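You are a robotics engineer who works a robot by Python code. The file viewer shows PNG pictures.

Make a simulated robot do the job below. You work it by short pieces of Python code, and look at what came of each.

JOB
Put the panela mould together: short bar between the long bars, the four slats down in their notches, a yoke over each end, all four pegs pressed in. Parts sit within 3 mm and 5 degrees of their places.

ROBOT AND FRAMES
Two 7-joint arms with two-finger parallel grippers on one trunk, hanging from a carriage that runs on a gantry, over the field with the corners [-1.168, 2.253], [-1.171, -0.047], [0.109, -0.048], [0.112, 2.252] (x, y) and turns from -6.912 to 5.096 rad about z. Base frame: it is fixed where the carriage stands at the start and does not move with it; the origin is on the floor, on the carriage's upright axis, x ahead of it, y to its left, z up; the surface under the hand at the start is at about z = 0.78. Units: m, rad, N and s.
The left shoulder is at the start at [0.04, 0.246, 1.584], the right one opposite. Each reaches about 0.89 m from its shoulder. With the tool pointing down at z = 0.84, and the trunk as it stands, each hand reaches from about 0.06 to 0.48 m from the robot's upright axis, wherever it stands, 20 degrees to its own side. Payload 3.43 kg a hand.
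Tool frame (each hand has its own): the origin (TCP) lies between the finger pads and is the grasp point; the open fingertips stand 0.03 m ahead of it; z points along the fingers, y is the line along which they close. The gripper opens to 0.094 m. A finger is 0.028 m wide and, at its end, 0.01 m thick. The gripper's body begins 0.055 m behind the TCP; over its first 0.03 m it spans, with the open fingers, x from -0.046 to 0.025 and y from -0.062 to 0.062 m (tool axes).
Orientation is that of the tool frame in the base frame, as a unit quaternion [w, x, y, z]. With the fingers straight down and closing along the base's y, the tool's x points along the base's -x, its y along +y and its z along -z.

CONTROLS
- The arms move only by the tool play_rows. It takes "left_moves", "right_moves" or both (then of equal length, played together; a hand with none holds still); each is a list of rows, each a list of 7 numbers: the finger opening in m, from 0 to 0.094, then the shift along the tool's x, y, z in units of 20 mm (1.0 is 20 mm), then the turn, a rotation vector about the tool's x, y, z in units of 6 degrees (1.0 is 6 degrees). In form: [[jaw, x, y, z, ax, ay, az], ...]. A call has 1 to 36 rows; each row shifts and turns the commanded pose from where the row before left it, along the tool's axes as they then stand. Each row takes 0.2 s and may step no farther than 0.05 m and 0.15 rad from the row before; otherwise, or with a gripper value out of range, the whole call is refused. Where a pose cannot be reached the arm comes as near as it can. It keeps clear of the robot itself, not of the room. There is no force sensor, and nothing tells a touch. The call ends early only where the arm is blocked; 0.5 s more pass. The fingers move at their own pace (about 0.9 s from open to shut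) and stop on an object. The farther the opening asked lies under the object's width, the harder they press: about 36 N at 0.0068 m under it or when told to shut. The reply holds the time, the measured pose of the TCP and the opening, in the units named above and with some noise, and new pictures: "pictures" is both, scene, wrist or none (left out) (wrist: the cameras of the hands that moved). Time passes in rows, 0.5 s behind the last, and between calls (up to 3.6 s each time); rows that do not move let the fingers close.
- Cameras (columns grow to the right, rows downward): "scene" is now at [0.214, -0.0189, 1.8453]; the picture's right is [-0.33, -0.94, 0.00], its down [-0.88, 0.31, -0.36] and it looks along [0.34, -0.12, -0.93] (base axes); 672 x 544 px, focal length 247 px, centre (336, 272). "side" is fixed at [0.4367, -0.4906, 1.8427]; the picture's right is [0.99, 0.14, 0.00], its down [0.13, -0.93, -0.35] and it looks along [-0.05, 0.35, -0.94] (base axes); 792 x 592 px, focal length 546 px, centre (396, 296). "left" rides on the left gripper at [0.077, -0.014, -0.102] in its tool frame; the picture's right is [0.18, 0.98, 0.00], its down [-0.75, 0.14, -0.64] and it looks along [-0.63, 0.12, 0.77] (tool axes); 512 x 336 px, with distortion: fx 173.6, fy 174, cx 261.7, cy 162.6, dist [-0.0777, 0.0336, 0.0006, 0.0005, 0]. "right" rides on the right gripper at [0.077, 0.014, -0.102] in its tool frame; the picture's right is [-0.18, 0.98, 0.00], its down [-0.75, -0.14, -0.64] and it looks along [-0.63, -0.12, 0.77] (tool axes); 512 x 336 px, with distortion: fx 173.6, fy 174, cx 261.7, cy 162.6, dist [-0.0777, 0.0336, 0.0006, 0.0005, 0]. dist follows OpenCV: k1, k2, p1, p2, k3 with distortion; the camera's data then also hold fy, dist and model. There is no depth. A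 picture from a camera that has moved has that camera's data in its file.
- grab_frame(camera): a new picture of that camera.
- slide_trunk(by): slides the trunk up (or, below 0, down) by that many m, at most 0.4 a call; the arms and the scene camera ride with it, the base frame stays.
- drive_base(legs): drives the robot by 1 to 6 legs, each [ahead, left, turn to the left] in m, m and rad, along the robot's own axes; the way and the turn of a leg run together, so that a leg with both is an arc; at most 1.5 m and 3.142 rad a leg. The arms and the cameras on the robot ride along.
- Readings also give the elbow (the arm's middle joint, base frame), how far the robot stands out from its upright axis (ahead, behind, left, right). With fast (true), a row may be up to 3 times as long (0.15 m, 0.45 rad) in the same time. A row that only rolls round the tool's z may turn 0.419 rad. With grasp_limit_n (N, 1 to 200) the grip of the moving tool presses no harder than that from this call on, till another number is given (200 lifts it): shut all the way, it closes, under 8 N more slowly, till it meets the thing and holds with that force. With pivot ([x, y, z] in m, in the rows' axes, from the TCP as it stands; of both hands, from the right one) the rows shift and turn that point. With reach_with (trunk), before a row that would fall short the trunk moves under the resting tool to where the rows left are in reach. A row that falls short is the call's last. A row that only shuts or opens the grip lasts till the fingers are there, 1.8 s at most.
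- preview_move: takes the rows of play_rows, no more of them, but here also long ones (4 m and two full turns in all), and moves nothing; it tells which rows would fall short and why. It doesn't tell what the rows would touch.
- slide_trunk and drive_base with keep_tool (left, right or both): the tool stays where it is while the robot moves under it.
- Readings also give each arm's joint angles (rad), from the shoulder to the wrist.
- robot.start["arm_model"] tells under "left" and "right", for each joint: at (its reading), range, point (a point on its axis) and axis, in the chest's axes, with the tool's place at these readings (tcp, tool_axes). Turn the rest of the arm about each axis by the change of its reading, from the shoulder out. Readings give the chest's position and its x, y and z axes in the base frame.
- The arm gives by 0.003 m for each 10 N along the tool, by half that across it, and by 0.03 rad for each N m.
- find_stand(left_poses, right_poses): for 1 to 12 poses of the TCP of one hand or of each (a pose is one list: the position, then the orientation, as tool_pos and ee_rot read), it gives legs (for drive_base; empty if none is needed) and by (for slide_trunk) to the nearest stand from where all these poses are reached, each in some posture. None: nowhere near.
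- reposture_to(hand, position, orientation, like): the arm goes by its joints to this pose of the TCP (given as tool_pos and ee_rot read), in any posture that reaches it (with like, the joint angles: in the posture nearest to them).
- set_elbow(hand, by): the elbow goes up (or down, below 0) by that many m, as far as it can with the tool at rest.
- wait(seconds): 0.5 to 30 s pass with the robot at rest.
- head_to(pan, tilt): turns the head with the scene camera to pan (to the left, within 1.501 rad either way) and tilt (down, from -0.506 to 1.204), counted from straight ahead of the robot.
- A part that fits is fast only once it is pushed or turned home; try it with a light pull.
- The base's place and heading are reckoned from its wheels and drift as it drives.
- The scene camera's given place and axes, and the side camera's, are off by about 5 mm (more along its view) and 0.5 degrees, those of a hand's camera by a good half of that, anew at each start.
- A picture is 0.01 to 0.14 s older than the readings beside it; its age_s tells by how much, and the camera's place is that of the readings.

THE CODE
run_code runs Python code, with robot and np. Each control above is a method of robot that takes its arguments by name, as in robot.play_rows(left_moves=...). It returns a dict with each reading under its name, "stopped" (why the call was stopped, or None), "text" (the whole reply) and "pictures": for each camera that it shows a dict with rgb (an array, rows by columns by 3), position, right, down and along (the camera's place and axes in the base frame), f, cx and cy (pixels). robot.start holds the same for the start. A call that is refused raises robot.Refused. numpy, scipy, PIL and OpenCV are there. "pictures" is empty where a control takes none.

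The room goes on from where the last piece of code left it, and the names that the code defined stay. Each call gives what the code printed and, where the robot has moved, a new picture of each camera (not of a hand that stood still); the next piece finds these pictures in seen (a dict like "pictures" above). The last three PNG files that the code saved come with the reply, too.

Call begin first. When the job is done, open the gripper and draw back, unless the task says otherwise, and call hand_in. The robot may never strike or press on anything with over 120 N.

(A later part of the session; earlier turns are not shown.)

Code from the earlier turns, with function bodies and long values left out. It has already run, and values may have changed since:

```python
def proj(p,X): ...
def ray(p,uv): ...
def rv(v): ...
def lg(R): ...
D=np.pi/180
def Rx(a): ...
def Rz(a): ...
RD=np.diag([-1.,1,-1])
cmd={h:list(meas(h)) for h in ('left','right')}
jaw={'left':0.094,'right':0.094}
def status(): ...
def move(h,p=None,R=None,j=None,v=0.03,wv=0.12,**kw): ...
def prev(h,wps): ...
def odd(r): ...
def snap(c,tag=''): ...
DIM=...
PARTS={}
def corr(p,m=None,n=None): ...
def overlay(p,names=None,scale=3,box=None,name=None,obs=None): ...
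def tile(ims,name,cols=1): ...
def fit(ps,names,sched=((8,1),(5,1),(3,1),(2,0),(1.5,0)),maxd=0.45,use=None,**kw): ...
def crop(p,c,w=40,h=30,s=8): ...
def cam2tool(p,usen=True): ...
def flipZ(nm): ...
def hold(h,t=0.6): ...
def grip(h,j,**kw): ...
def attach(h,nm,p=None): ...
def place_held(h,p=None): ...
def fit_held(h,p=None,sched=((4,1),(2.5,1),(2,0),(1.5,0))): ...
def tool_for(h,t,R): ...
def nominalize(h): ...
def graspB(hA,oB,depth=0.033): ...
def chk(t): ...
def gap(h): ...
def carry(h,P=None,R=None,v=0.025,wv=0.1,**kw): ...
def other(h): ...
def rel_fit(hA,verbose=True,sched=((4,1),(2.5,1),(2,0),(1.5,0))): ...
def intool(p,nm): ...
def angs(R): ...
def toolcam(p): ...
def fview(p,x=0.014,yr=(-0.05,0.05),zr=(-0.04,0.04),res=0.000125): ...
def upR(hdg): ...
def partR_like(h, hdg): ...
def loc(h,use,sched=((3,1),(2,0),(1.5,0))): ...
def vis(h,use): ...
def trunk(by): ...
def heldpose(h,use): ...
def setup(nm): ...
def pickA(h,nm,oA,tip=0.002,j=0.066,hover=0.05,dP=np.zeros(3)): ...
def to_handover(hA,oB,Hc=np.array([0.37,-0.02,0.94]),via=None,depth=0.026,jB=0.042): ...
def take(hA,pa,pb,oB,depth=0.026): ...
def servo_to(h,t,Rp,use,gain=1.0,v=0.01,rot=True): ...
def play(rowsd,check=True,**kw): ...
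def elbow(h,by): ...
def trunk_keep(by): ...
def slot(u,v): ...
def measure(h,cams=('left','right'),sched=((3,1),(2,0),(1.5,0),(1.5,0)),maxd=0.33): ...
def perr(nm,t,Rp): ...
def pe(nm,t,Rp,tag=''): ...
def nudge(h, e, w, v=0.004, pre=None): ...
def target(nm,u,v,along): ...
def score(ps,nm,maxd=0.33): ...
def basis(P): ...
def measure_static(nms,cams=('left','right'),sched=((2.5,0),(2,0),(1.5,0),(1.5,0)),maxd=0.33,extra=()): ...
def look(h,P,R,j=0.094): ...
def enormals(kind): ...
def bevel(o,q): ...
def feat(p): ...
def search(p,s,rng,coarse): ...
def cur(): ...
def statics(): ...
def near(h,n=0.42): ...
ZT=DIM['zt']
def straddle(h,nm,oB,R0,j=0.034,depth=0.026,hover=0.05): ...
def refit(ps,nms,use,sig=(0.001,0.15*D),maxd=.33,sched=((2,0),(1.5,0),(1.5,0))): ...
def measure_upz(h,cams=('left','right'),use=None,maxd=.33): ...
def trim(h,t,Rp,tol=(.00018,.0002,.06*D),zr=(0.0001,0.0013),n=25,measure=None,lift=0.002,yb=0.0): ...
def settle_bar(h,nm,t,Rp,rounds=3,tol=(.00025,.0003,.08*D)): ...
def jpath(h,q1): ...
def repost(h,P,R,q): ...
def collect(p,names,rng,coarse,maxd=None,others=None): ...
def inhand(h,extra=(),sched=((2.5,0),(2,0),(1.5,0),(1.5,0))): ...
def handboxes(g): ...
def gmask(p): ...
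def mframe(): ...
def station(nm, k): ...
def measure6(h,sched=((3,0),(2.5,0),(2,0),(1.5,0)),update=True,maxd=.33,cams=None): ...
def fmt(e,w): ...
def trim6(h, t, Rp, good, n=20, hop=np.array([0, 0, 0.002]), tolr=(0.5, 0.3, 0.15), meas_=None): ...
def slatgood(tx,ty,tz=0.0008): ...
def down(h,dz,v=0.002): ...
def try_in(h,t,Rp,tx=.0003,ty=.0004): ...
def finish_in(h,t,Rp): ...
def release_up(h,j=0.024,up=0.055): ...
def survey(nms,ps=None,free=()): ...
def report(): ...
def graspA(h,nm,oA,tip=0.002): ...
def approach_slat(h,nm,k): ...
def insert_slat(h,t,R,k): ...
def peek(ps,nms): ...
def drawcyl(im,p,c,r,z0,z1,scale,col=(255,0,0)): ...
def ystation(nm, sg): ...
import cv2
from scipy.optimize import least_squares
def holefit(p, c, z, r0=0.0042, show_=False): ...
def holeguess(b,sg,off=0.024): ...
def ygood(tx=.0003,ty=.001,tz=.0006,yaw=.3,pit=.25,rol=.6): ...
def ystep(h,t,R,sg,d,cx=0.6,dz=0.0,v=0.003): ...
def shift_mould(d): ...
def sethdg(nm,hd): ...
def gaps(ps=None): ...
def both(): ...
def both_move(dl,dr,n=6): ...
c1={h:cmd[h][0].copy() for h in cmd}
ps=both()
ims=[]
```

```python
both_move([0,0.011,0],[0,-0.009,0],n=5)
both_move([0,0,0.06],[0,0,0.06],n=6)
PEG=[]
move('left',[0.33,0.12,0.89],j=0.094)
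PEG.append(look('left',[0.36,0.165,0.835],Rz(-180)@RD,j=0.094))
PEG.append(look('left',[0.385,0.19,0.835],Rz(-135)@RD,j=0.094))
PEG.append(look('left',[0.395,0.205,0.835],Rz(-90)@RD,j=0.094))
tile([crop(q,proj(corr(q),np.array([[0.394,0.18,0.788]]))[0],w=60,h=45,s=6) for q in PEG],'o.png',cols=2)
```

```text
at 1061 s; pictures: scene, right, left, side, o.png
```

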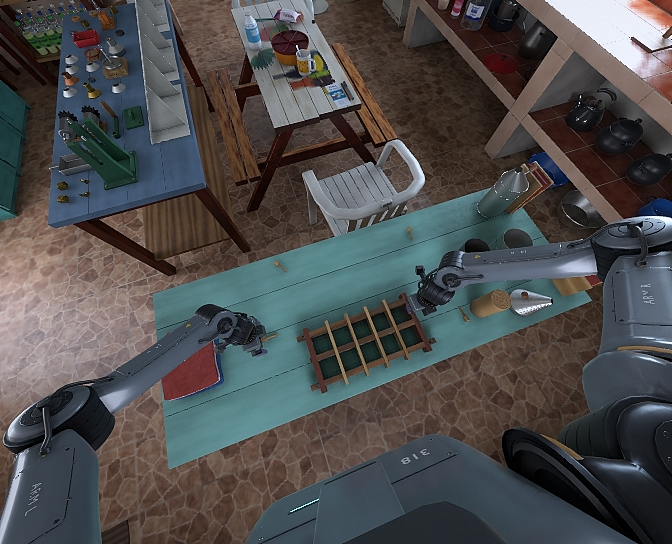

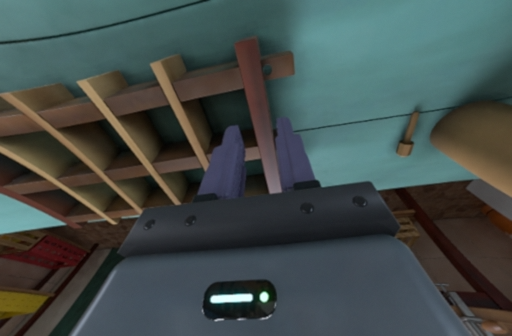

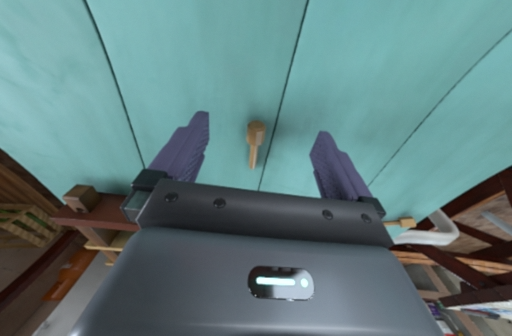

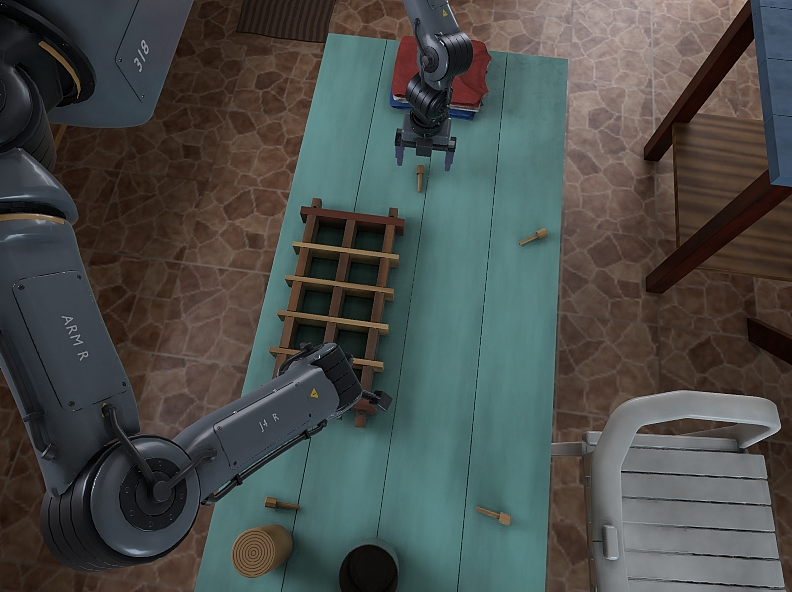

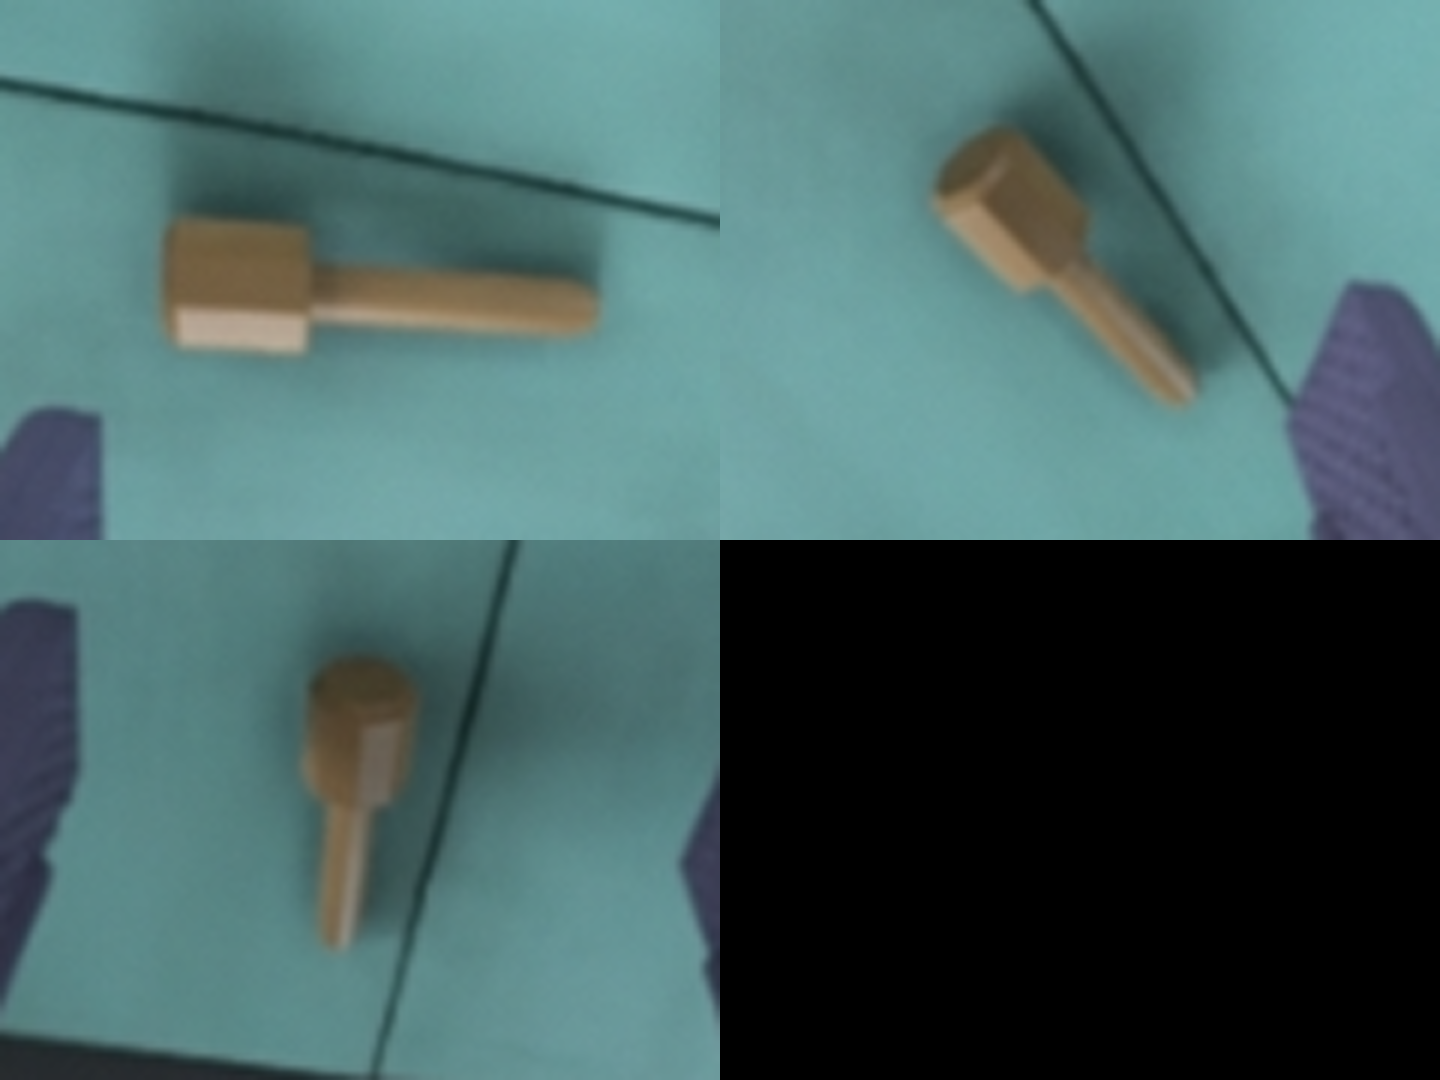

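```python
from scipy.ndimage import gaussian_filter, label
PG=dict(a=0.0085,Hh=0.02,L=0.062,r=0.004,tl=0.004,rt=0.0025,ch=0.0015,N=8)
def pegsdf(Y,g=None,part='all'):
    g=g or PG
    u=Y[...,2]; x=Y[...,0]; y=Y[...,1]; N=g['N']
    rho=np.hypot(x,y)
    if N:
        th=np.arctan2(y,x); k=2*np.pi/N; pr=rho*np.cos((th+k/2)%k-k/2)
    else: pr=rho
    head=np.maximum.reduce([pr-g['a'],-u,u-g['Hh'],((pr-g['a']+g['ch'])-u)*.7071])
    s=(g['r']-g['rt'])/g['tl']
    sh=np.maximum.reduce([rho-g['r'],g['Hh']-0.003-u,u-g['L'],(rho-g['rt']-s*(g['L']-u))/np.hypot(1,s)])
    return {'all':np.minimum(head,sh),'head':head,'shank':sh}[part]
def raymin(o,d,T,R,g=None,part='all'):
    # least signed distance along rays (o,d) to the peg with head top at T, axes R (z toward the tip)
    g=g or PG
    ol=(o-T)@R; dl=d@R; out=[]
    for pt,uc,hw in (('head',g['Hh']/2,0.02),('shank',(g['Hh']+g['L'])/2,0.032)):
        if part!='all' and pt!=part: continue
        s0=((np.array([0,0,uc])-ol)*dl).sum(-1); lo=s0-hw; hi=s0+hw
        for it in range(26):
            a=hi-(hi-lo)*.618; b=lo+(hi-lo)*.618
            fa=pegsdf(ol+a[:,None]*dl,g,pt); fb=pegsdf(ol+b[:,None]*dl,g,pt)
            m=fa<fb; hi=np.where(m,b,hi); lo=np.where(m,lo,a)
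        out.append(np.minimum(fa,fb))
    return np.min(out,0)
print(ray(corr(PEG[0]),np.array([[100.,100.],[200,100]])))
def pegcontour(p,X,rad=60):
    q=corr(p); c=proj(q,np.array([X]))[0]; im=p['rgb'].astype(float)
    f=(im[...,0]-im[...,1]*.5-im[...,2]*.5)/(im.sum(2)/3+10)
    x0,y0=max(int(c[0]-rad),0),max(int(c[1]-rad),0); sub=f[y0:int(c[1]+rad),x0:int(c[0]+rad)]
    lab,n=label(sub>0.12); yy,xx=np.nonzero(lab); i=np.argmin(np.hypot(xx+x0-c[0],yy+y0-c[1])); m=lab==lab[yy[i],xx[i]]
    m2=cv2.dilate(m.astype(np.uint8),np.ones((7,7),np.uint8))>0; ring=m2&~(cv2.dilate(m.astype(np.uint8),np.ones((5,5),np.uint8))>0)
    th=(np.median(sub[cv2.erode(m.astype(np.uint8),np.ones((3,3),np.uint8))>0])+np.median(sub[ring]))/2
    pts=[]
    A_=np.where(m2,sub-th,-1)
    for ax in (0,1):
        a=A_[:-1] if ax==0 else A_[:,:-1]; b=A_[1:] if ax==0 else A_[:,1:]
        yy,xx=np.nonzero((a*b<0)&(a>-1)&(b>-1)); fr=a[yy,xx]/(a[yy,xx]-b[yy,xx])
        pts.append(np.c_[xx+x0+(fr if ax==1 else 0),yy+y0+(fr if ax==0 else 0)])
    return np.vstack(pts)
for q in PEG: print(len(pegcontour(q,[0.394,0.18,0.788])))
```

```text
[[-0.3652  0.6211 -0.6934]
 [-0.3792  0.2608 -0.8878]]
194
176
136
at 1061 s; pictures: none, as the robot has not moved
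```

```python
def pegR(hd,el,roll):
    z=np.array([np.cos(hd)*np.cos(el),np.sin(hd)*np.cos(el),np.sin(el)]); y=np.cross([0,0,1.],z); y/=np.linalg.norm(y); x=np.cross(y,z)
    return np.c_[x,y,z]@Rz(roll/D)
obs=[]
for q in PEG:
    c=corr(q); uv=pegcontour(q,[0.394,0.18,0.788]); obs.append((np.array(c['position']),ray(c,uv),uv))
keys=['a','Hh','L','r','tl','rt','ch']
for N in (6,8,0):
  for r0 in ((0,15,30) if N else (0,)):
    def res(x):
        g=dict(zip(keys,x[6:13]),N=N); R_=pegR(x[3],x[4],x[5]); out=[]
        for i,(o,d,uv) in enumerate(obs):
            out.append(raymin(o+x[13+3*i:16+3*i],d,x[:3],R_,g)/0.0002)
        out.append(x[13:]/0.0006); return np.concatenate(out)
    x0=np.r_[0.394,0.212,0.789,-np.pi/2,0,r0*D,[PG[k] for k in keys],np.zeros(9)]
    s=least_squares(res,x0,loss='soft_l1',x_scale=np.r_[[.001]*3,[.02]*3,[.001]*16],diff_step=None,max_nfev=25)
    x=s.x; print(N,r0,'cost %.1f'%s.cost,'T',np.round(x[:3]*1e3,1),'ang',np.round(x[3:6]/D,1),dict(zip(keys,np.round(x[6:13]*1e3,2).tolist())))
```

```text
6 0 cost 163.3 T [390.9 208.  794. ] ang [-86.3  -8.9  -1.2] {'a': 7.64, 'Hh': 19.51, 'L': 61.64, 'r': 4.01, 'tl': 4.55, 'rt': 2.69, 'ch': 1.82}
6 15 cost 224.9 T [391.4 207.8 796.2] ang [-86.1  -8.7   9.1] {'a': 8.03, 'Hh': 18.95, 'L': 60.38, 'r': 3.96, 'tl': 4.89, 'rt': 2.93, 'ch': 2.31}
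6 30 cost 218.6 T [390.6 209.5 796.8] ang [-86.4  -8.5  22.9] {'a': 7.68, 'Hh': 19.03, 'L': 60.39, 'r': 3.94, 'tl': 4.61, 'rt': 2.56, 'ch': 2.28}
8 0 cost 196.9 T [391.2 208.5 794.3] ang [-86.5  -9.1  -0.5] {'a': 7.97, 'Hh': 19.36, 'L': 61.64, 'r': 4.02, 'tl': 4.51, 'rt': 2.74, 'ch': 2.2}
8 15 cost 137.7 T [391.  209.  795.7] ang [-86.5  -9.3  15.8] {'a': 7.9, 'Hh': 19.14, 'L': 61.01, 'r': 3.97, 'tl': 4.59, 'rt': 2.75, 'ch': 2.05}
8 30 cost 168.4 T [391.3 208.1 795.1] ang [-86.3  -8.7  26.1] {'a': 8.15, 'Hh': 19.08, 'L': 60.74, 'r': 3.99, 'tl': 4.63, 'rt': 2.87, 'ch': 2.16}
0 0 cost 157.3 T [391.  208.6 795.8] ang [-86.5  -9.2  -8.3] {'a': 8.37, 'Hh': 18.93, 'L': 60.89, 'r': 3.98, 'tl': 4.55, 'rt': 2.76, 'ch': 2.14}
at 1061 s; pictures: none, as the robot has not moved
```

```python
print([np.round(j['range'],2).tolist() for j in robot.start['arm_model']['left']['joints']] if 'joints' in robot.start['arm_model']['left'] else robot.start['arm_model']['left'].keys())
def lying(x,y,hd,g,tipped=True):
    if not tipped: return np.array([x,y,ZT+g['a']]),0.0
    el=-np.arctan2(g['a']-g['r'],g['L']-g['tl']-g['Hh']); return np.array([x,y,ZT+g['a']*np.cos(el)-g['Hh']*np.sin(el)]),el
for tipped in (True,False):
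 for N,r0 in ((8,0),(6,0),(6,30),(10,0)):
    def res(x):
        g=dict(zip(keys,x[3:10]),N=N); T,el=lying(x[0],x[1],x[2],g,tipped); R_=pegR(x[2],el,r0*D); out=[]
        for i,(o,d,uv) in enumerate(obs):
            out.append(raymin(o+x[10+3*i:13+3*i],d,T,R_,g)/0.0002)
        out.append(x[10:]/0.001); return np.concatenate(out)
    x0=np.r_[0.391,0.208,-86.5*D,[PG[k] for k in keys],np.zeros(9)]
    s=least_squares(res,x0,loss='soft_l1',x_scale=np.r_[[.001]*2,.02,[.001]*16],max_nfev=25)
    x=s.x; print(tipped,N,r0,'cost %.1f'%s.cost,np.round(x[:2]*1e3,1),round(x[2]/D,1),dict(zip(keys,np.round(x[3:10]*1e3,2).tolist())),np.round(x[10:]*1e3,1))
```

```text
dict_keys(['at', 'range', 'point', 'axis', 'slides', 'tcp', 'tool_axes'])
True 8 0 cost 246.9 [390.  208.2] -85.8 {'a': 8.11, 'Hh': 19.6, 'L': 61.13, 'r': 4.03, 'tl': 5.46, 'rt': 2.71, 'ch': 2.17} [-0.1  0.5 -2.1 -0.1  0.2 -0.7  0.9  1.   0.6]
True 6 0 cost 228.6 [389.8 207.2] -85.6 {'a': 7.85, 'Hh': 19.64, 'L': 60.79, 'r': 4.03, 'tl': 5.92, 'rt': 2.88, 'ch': 1.7} [-0.2 -0.5 -2.5 -0.3 -0.6 -0.9  0.7  1.1  1.7]
True 6 30 cost 319.5 [389.6 207.8] -85.7 {'a': 7.78, 'Hh': 19.67, 'L': 60.87, 'r': 4.02, 'tl': 5.24, 'rt': 2.63, 'ch': 2.14} [-0.7  0.1 -2.8 -0.6 -0.2 -0.9  0.6  0.1 -0.5]
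True 10 0 cost 189.1 [390.3 207.3] -86.0 {'a': 8.44, 'Hh': 19.43, 'L': 61.14, 'r': 4.03, 'tl': 5.44, 'rt': 2.87, 'ch': 2.24} [ 0.  -0.4 -2.  -0.  -0.7 -0.7  0.9  0.9  2.1]
False 8 0 cost 550.4 [389.6 207.6] -84.1 {'a': 8.07, 'Hh': 19.12, 'L': 60.3, 'r': 3.99, 'tl': 7.09, 'rt': 1.96, 'ch': 1.52} [-0.   0.1 -2.1 -0.1 -0.  -0.6  1.2  0.7 -0.8]
False 6 0 cost 533.4 [389.4 207.6] -83.8 {'a': 7.84, 'Hh': 19.15, 'L': 60.05, 'r': 3.96, 'tl': 7.25, 'rt': 2.06, 'ch': 1.54} [-0.2  0.2 -3.  -0.4 -0.4 -2.3  1.2  0.9 -0.6]
False 6 30 cost 573.0 [389.8 207.9] -84.2 {'a': 7.67, 'Hh': 19.04, 'L': 59.95, 'r': 3.96, 'tl': 8.5, 'rt': 2.22, 'ch': 1.42} [-0.1  0.5 -3.1 -0.5 -0.3 -2.9  1.6 -0.3 -3.6]
False 10 0 cost 527.9 [389.7 207.8] -84.0 {'a': 8.41, 'Hh': 18.9, 'L': 59.47, 'r': 3.94, 'tl': 6.38, 'rt': 1.98, 'ch': 2.16} [-0.6  0.6 -3.9 -0.4 -0.5 -2.2  1.3  0.9 -0.1]
at 1061 s; pictures: none, as the robot has not moved
```

```python
print(np.round(robot.start['arm_model']['left']['range'],2).tolist()); print(np.round(robot.start['arm_model']['right']['range'],2).tolist())
best=None
for N in (5,7,9):
    def res(x):
        g=dict(zip(keys,x[3:10]),N=N); T,el=lying(x[0],x[1],x[2],g,True); R_=pegR(x[2],el,0); out=[]
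        for i,(o,d,uv) in enumerate(obs):
            out.append(raymin(o+x[10+3*i:13+3*i],d,T,R_,g)/0.0002)
        out.append(x[10:]/0.001); return np.concatenate(out)
    x0=np.r_[0.391,0.208,-86.5*D,[PG[k] for k in keys],np.zeros(9)]
    s=least_squares(res,x0,loss='soft_l1',x_scale=np.r_[[.001]*2,.02,[.001]*16],max_nfev=25)
    x=s.x; print(N,'cost %.1f'%s.cost,np.round(x[:2]*1e3,1),round(x[2]/D,1),dict(zip(keys,np.round(x[3:10]*1e3,2).tolist())),np.round(x[10:]*1e3,1))
    if best is None or s.cost<best[0]: best=(s.cost,N,x)
def pickpose(T,hd,al=40,s=0.0114,z=0.0325):
    d=np.array([np.cos(hd),np.sin(hd),0]); up=np.array([0,0,1.]); a=al*D
    zz=d*np.sin(a)-up*np.cos(a); xx=d*np.cos(a)+up*np.sin(a)
    c=np.array([T[0],T[1],0])+d*0.0105
    return c-d*s+up*(ZT+z),np.c_[xx,np.cross(zz,xx),zz]
Pp,Rp_=pickpose([0.390,0.208],-86*D)
print(prev('left',[([0.39,0.21,0.90],Rz(-170)@RD),([0.39,0.22,0.90],Rx(-20)@Rz(-225)@RD),(Pp+[0,0.03,0.05],Rp_),(Pp,Rp_)]))
```

```text
[[-1.15, 2.97], [-0.4, 2.57], [-2.57, 2.57], [0.03, 2.51], [-1.47, 1.47], [-2.01, 2.01], [-3.0, 3.0]]
[[-1.15, 2.97], [-0.4, 2.57], [-2.57, 2.57], [0.03, 2.51], [-1.47, 1.47], [-2.01, 2.01], [-3.0, 3.0]]
5 cost 353.3 [390.1 207.5] -86.3 {'a': 7.45, 'Hh': 19.5, 'L': 60.32, 'r': 4.01, 'tl': 4.98, 'rt': 2.43, 'ch': 1.49} [-1.3  0.2 -4.8 -1.  -0.8 -2.5  0.6  1.4  1.3]
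7 cost 194.0 [390.4 207.9] -86.4 {'a': 7.93, 'Hh': 19.52, 'L': 61.07, 'r': 4.06, 'tl': 18.13, 'rt': 3.77, 'ch': 2.04} [ 0.3  0.1 -2.2 -0.1 -0.4 -2.   1.  -0.3 -1.5]
9 cost 197.7 [390.2 207.6] -86.0 {'a': 8.27, 'Hh': 19.51, 'L': 61.1, 'r': 4.02, 'tl': 5.98, 'rt': 2.79, 'ch': 2.06} [-0.1 -0.1 -2.3 -0.4 -0.7 -1.6  0.9  1.1  1.7]
every row is in reach
at 1061 s; pictures: scene, side
```

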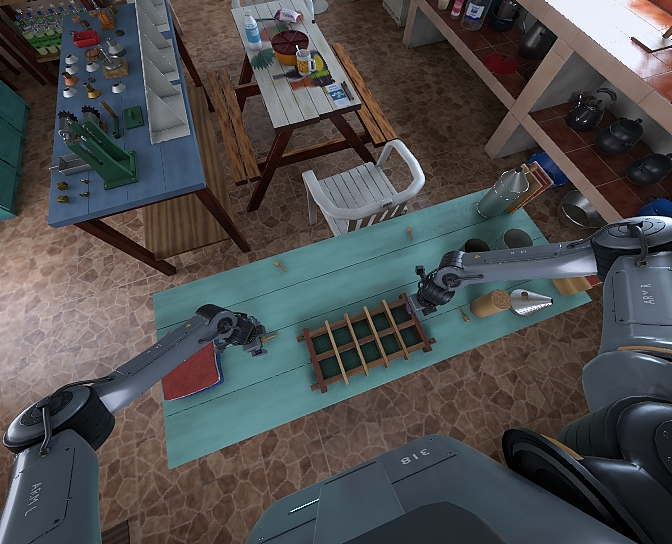

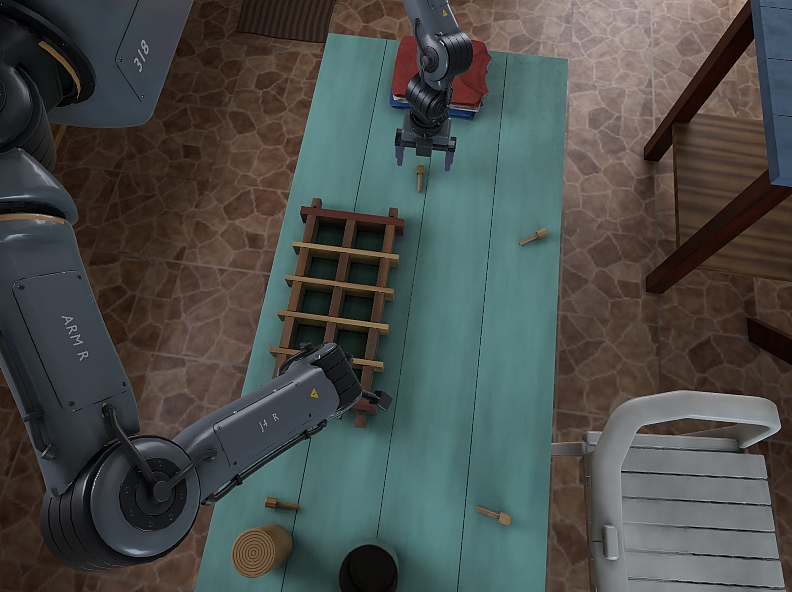

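```python
PG.update(a=0.0085,Hh=0.0196,L=0.0613,r=0.00403,tl=0.0046,rt=0.00275,ch=0.002,N=0)
PGL=dict(PG,a=0.0081)
def fit_lying(p,T,hd):
    c=corr(p); d0=np.array([np.cos(hd),np.sin(hd),0])
    uv=pegcontour(p,np.array([T[0],T[1],0.788])+d0*0.025); o=np.array(c['position']); d=ray(c,uv)
    def res(x):
        T_,el=lying(*x,PGL); return raymin(o,d,T_,pegR(x[2],el,0))/0.0003
    s=least_squares(res,[T[0],T[1],hd],loss='soft_l1',x_scale=[.001,.001,.02])
    s=least_squares(res,s.x,loss='cauchy',x_scale=[.001,.001,.02])
    T_,el=lying(*s.x,PGL); print('lying peg',np.round(T_*1e3,1),'hd %.1f'%(s.x[2]/D),'n',len(uv),'med res %.2f mm'%(np.median(np.abs(s.fun))*.3))
    return T_,s.x[2],pegR(s.x[2],el,0)
def pegdraw(p,T,R,w=60,h=45,s=6,pts=None):
    from PIL import Image, ImageDraw
    q=corr(p); c=proj(q,(T+R[:,2]*PG['L']*.55)[None])[0]; x0,y0=int(c[0]-w),int(c[1]-h)
    M=np.float32([[s,0,-x0*s+s/2-.5],[0,s,-y0*s+s/2-.5]]); im=cv2.warpAffine(np.ascontiguousarray(p['rgb']),M,(2*w*s,2*h*s),flags=cv2.INTER_CUBIC)
    P_,N_,_=pegsil(q,T,R)
    for u in P_: cv2.circle(im,tuple(np.round((u-[x0,y0])*s+s/2-.5).astype(int).tolist()),1,(255,255,0),-1)
    if pts is not None:
        for u in pts: cv2.circle(im,tuple(np.round((u-[x0,y0])*s+s/2-.5).astype(int).tolist()),1,(255,0,0),-1)
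    return im
def pegsil(q,T,R):
    e=proj(q,np.array([T,T+R[:,2]*PG['L']])); dist=np.linalg.norm(T+R[:,2]*.03-q['position']); m=int(0.013/dist*260)+3
    x0,y0=np.floor(e.min(0)-m).astype(int); x1,y1=np.ceil(e.max(0)+m).astype(int)
    gx,gy=np.meshgrid(np.arange(x0,x1+1),np.arange(y0,y1+1)); d=ray(q,np.c_[gx.ravel(),gy.ravel()].astype(float)); o=np.array(q['position'])
    fh=raymin(o,d,T,R,part='head').reshape(gx.shape); fs=raymin(o,d,T,R,part='shank').reshape(gx.shape); f=np.minimum(fh,fs)
    Gy,Gx=np.gradient(f); P_=[];N_=[];K=[]
    for ax in (0,1):
        a=f[:-1] if ax==0 else f[:,:-1]; b=f[1:] if ax==0 else f[:,1:]
        yy,xx=np.nonzero(a*b<0); fr=a[yy,xx]/(a[yy,xx]-b[yy,xx]); n=np.c_[Gx[yy,xx],Gy[yy,xx]]; n/=np.linalg.norm(n,axis=1)[:,None]
        k=np.abs(n[:,1-ax])>=.7
        P_.append(np.c_[xx+x0+(fr if ax==1 else 0),yy+y0+(fr if ax==0 else 0)][k]); N_.append(n[k]); K.append(fh[yy,xx][k])
    return np.vstack(P_),np.vstack(N_),np.concatenate(K)
move('left',[0.39,0.21,0.90],Rz(-170)@RD,j=0.04); move('left',[0.39,0.22,0.90],Rx(-20)@Rz(-225)@RD)
q=look('left',Pp+[0,0,0.028],Rp_,j=0.04); fit([q],[],use=statics(),sched=((3,1),(2,0),(1.5,0))); print(np.round(q['n']*1e3,1))
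T1,hd1,R1=fit_lying(q,[0.390,0.208],-86*D)
tile([pegdraw(q,T1,R1)],'o.png'); status()
```

```text
[-2.7 -1.1  0.1  4.5 -3.1 -0.1]
lying peg [387.6 207.1 790.3] hd -85.1 n 160 med res 0.24 mm
left p [0.3901 0.2105 0.8402] dp mm [ 0.2  1.6 -0.4] dR deg [-0.16  0.06  0.2 ] gap 0.04 q [ 1.016  0.768 -2.155  1.36  -0.101  0.34  -2.436]
right p [ 0.3064 -0.3377  0.8874] dp mm [ 2.9  2.4 -5.6] dR deg [ 0.01 -0.01 -0.24] gap 0.0305 q [ 1.147  1.038 -2.096  1.829 -0.724 -0.401 -0.902]
chest [0.0003, 0.0008, 1.4506] base [-0.0006, 0.0014, -0.002] t 1068.4 stopped None
at 1068 s; pictures: scene, left, side, o.png
```

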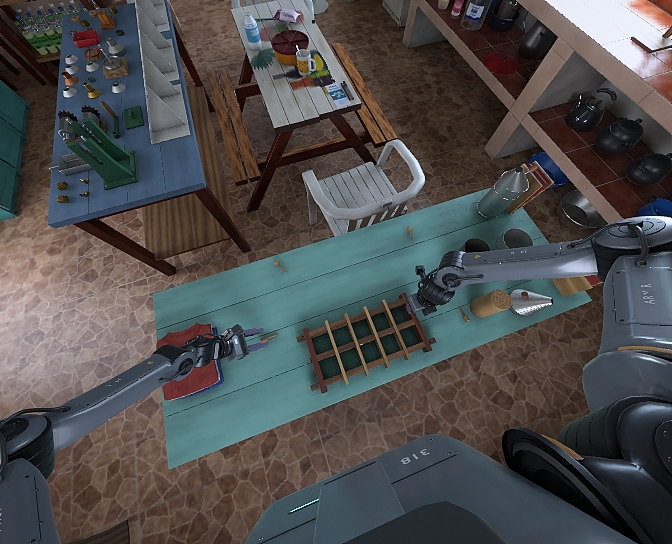

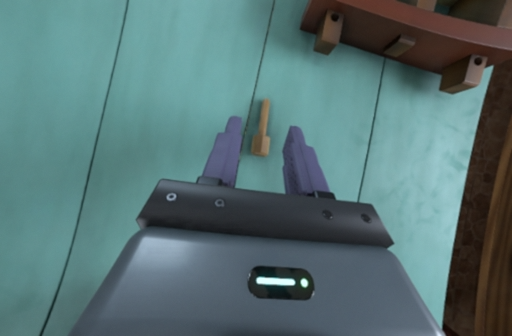

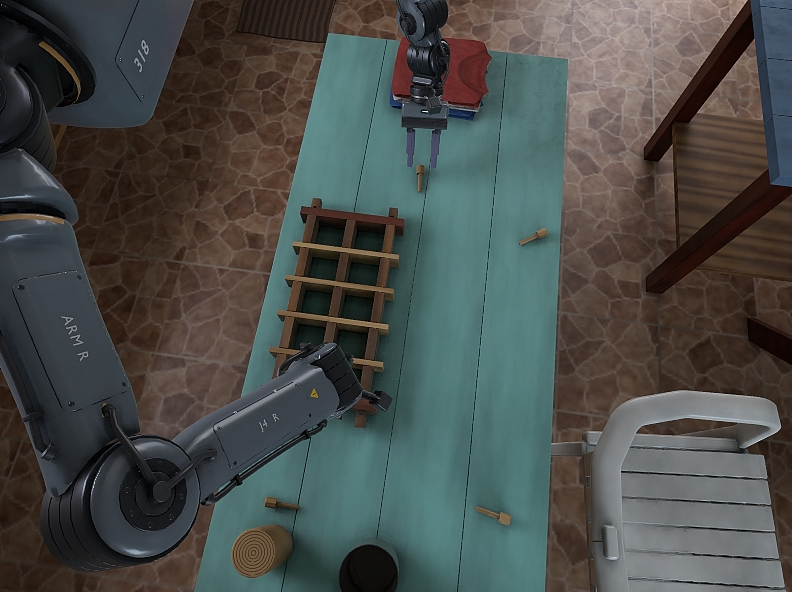

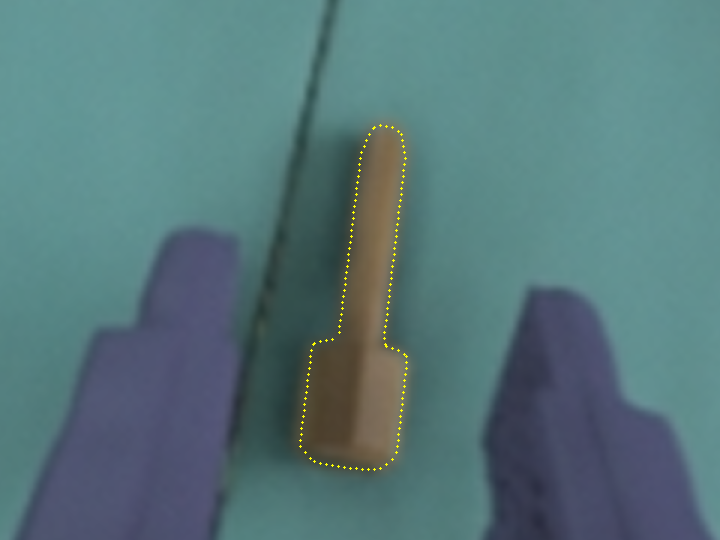

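```python
def peg_intool(p,T,R):
    a,Ra=cam2tool(p); return Ra.T@(T-a),Ra.T@R
def locp(h,use=None):
    q=snap(h); q['sig']=(0.001,0.2*D)
    try: fit([q],[],use=use or statics(),sched=((3,1),(2,0),(1.5,0)))
    except Exception as ex_: print('no loc',ex_)
    return q
def peg_descend(h,q,T,hd,al=40,s=0.0114,z=0.0325):
    for dz,v in ((0.006,0.01),(0.0,0.003)):
        Pp,Rp_=pickpose(T,hd,al,s,z); a,Ra=cam2tool(q)
        move(h,cmd[h][0]+Pp+[0,0,dz]-a,rv(lg(Rp_@Ra.T))@cmd[h][1],v=v); hold(h,.4)
        q=locp(h); T,hd,R_=fit_lying(q,T,hd); Pp,Rp_=pickpose(T,hd,al,s,z); a,Ra=cam2tool(q)
        print('err',np.round((a-Pp)*1e3,1),np.round(lg(Ra@Rp_.T)/D,1),'n',np.round(q['n'][:3]*1e3,1))
    return q,T,hd,R_
q,T1,hd1,R1=peg_descend('left',q,T1,hd1)
PH={'left':peg_intool(q,T1,R1)}; print(PH)
im0=pegdraw(q,T1,R1)
grip('left',0.0); hold('left',.4); print('gap',gap('left'))
q=locp('left'); tile([im0,pegdraw(q,T1,R1)],'o.png',cols=2)
```

```text
lying peg [388.1 206.3 790.3] hd -86.0 n 178 med res 0.14 mm
err [-0.9  0.2  3.3] [-0.5  0.1  1.1] n [-1.4 -0.  -2. ]
lying peg [388.1 206.6 790.3] hd -86.0 n 180 med res 0.16 mm
err [-0.5 -0.1  0.6] [ 0.2 -0.1 -0. ] n [-3.  -0.4 -1.5]
{'left': (array([-0.014 , -0.0004,  0.0181]), array([[-0.7208, -0.0019,  0.6932],
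       [ 0.0026, -1.    , -0.    ],
       [ 0.6932,  0.0018,  0.7208]]))}
gap 0.0162
at 1073 s; pictures: scene, left, side, o.png
```

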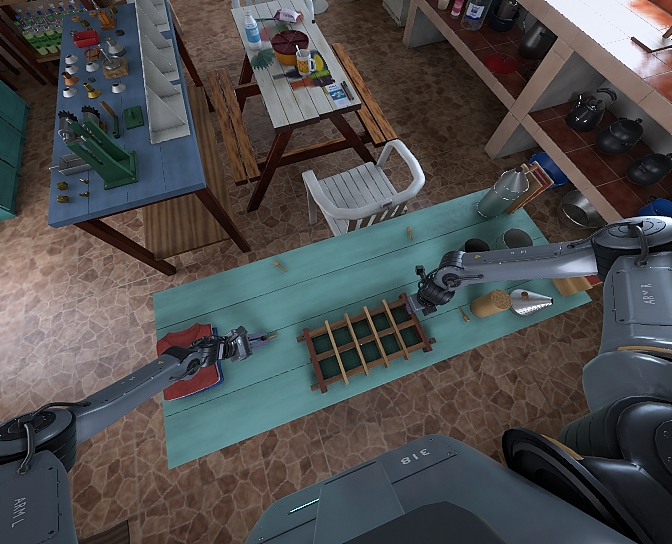

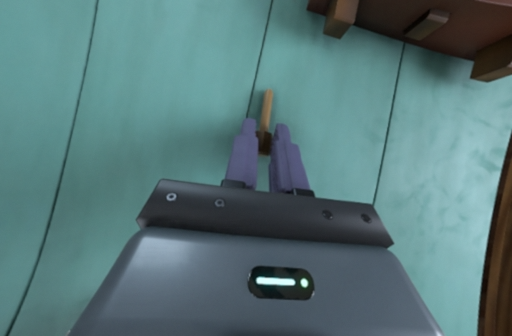

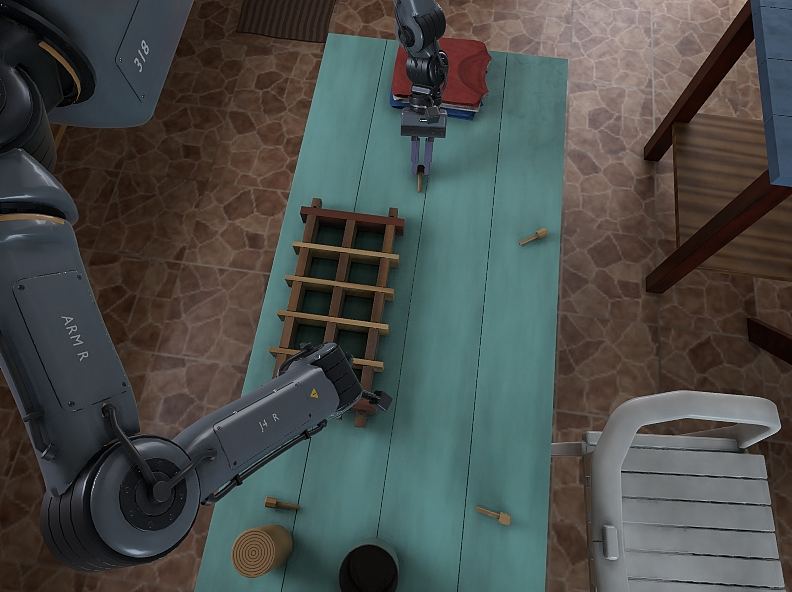

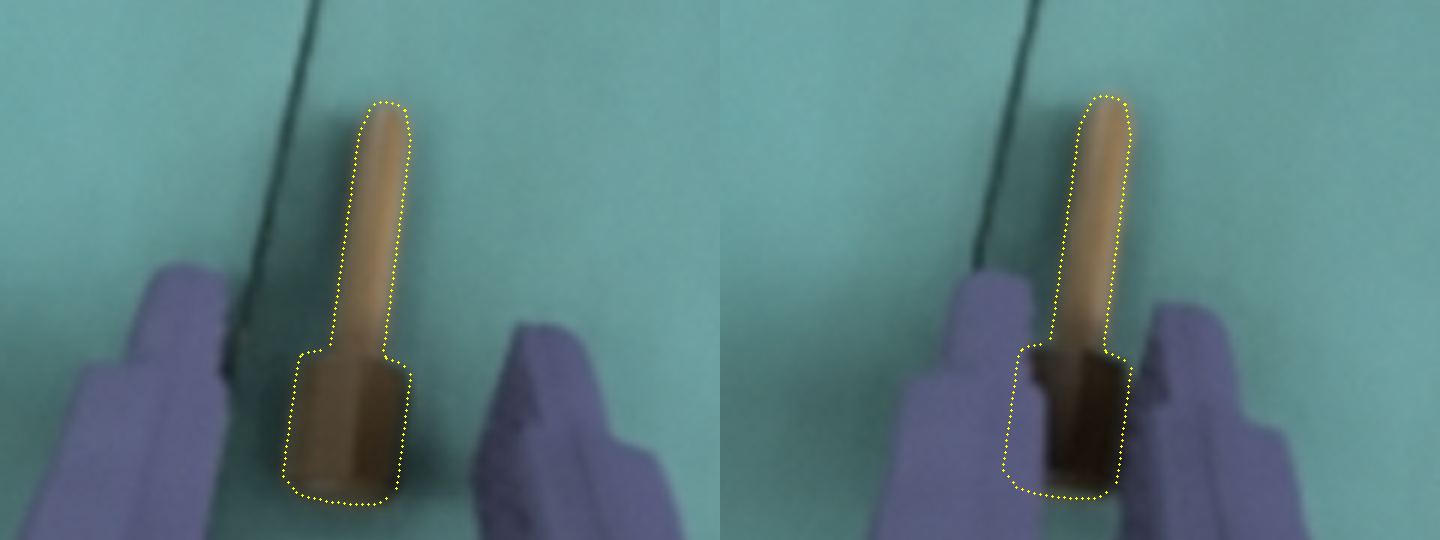

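```python
def hole(b,sg): 
    c,X=holeguess(b,sg,0.0231); return c
def peg_tool(h,tip,Rn):
    # tool pose that puts the held peg upright with its point at tip; Rn is the nominal tool orientation
    Tt,Rt=PH[h]; z=Rn@Rt[:,2]; ax=np.cross(z,[0,0,-1.]); R_=rv(ax/max(np.linalg.norm(ax),1e-9)*np.arcsin(np.linalg.norm(ax)))@Rn
    return tip-R_@(Tt+Rt[:,2]*PG['L']),R_
RI={'left':Rx(-44)@Rz(-90)@RD,'right':Rx(44)@Rz(90)@RD}
carry('left',cmd['left'][0]+[0,0,0.02],v=0.008); carry('left',[0.38,0.21,0.92])
R0=cmd['left'][1]
carry('left',None,R0@Rz(-90),wv=0.14); print('q7 dir test'); status()
```

```text
q7 dir test
left p [0.3808 0.2117 0.9205] dp mm [0.8 1.7 0.5] dR deg [ 0.12 -0.08  0.31] gap 0.0162 q [ 0.997  0.993 -1.866  1.66  -0.405  0.208 -0.969]
right p [ 0.3065 -0.3376  0.8874] dp mm [ 3.   2.5 -5.6] dR deg [ 0.01 -0.01 -0.24] gap 0.0305 q [ 1.147  1.037 -2.096  1.829 -0.723 -0.401 -0.902]
chest [0.0003, 0.0008, 1.4509] base [-0.0006, 0.0014, -0.002] t 1077.8 stopped None
at 1078 s; pictures: scene, left, side
```

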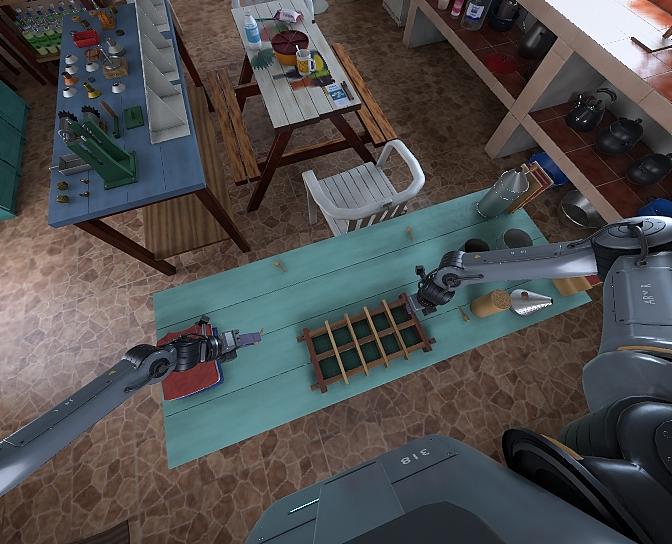

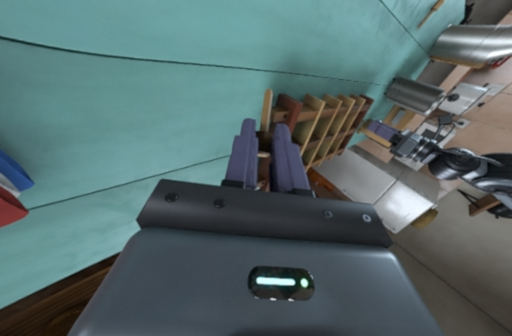

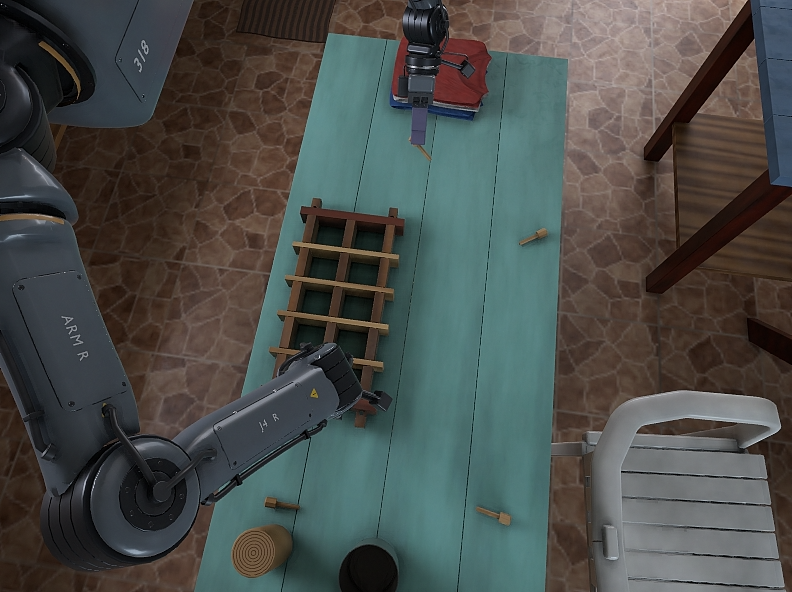

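```python
H=hole('L2',1); print(H)
Pt,Rt_=peg_tool('left',H+[0,0.004,0.03],RI['left'])
carry('left',[0.37,0.17,0.93],Rt_,wv=0.14)
carry('left',Pt+[0,0,0.01],Rt_); carry('left',Pt,Rt_,v=0.006)
move('right',[0.34,-0.25,0.92],j=0.01)
move('right',[H[0]+0.035,H[1]-0.125,0.88],Rz(170)@RD,j=0.01); hold('right',.4)
def two(h,use=None):
    ps=[snap(h),snap(other(h))]
    for q in ps: q['sig']=(0.0012,0.2*D)
    fit(ps,[],use=use or statics(),sched=((4,1),(3,1),(2,0),(1.5,0)),maxd=0.33); return ps
def pegworld(h,q):
    a,Ra=cam2tool(q); return a+Ra@PH[h][0],Ra@PH[h][1]
ps=two('left'); T,R_=pegworld('left',ps[0])
print([np.round(q['n']*1e3,1) for q in ps])
tile([pegdraw(q,T,R_) for q in ps],'o.png',cols=2); tile([overlay(q,scale=2) for q in ps],'o2.png'); status()
```

```text
[0.3459 0.0593 0.814 ]
[array([-1.4,  0.6,  0. , -1.3, -0.9,  2.6]), array([-1.3,  2.6, -0.1,  0.4, -3.9,  1.5])]
left p [0.3478 0.0873 0.9095] dp mm [1.5 1.3 0.9] dR deg [-0.4  -0.16  0.24] gap 0.0162 q [ 0.749  0.808 -1.613  1.682 -0.464  0.04   0.548]
right p [ 0.384  -0.0616  0.8764] dp mm [ 3.1  4.1 -3.6] dR deg [ 0.01  0.11 -0.33] gap 0.0091 q [ 1.063  0.271 -1.878  1.414 -1.049 -0.41  -0.283]
chest [0.0008, 0.0001, 1.451] base [-0.0006, 0.0014, -0.002] t 1086.0 stopped None
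at 1086 s; pictures: scene, right, left, side, o.png, o2.png
```

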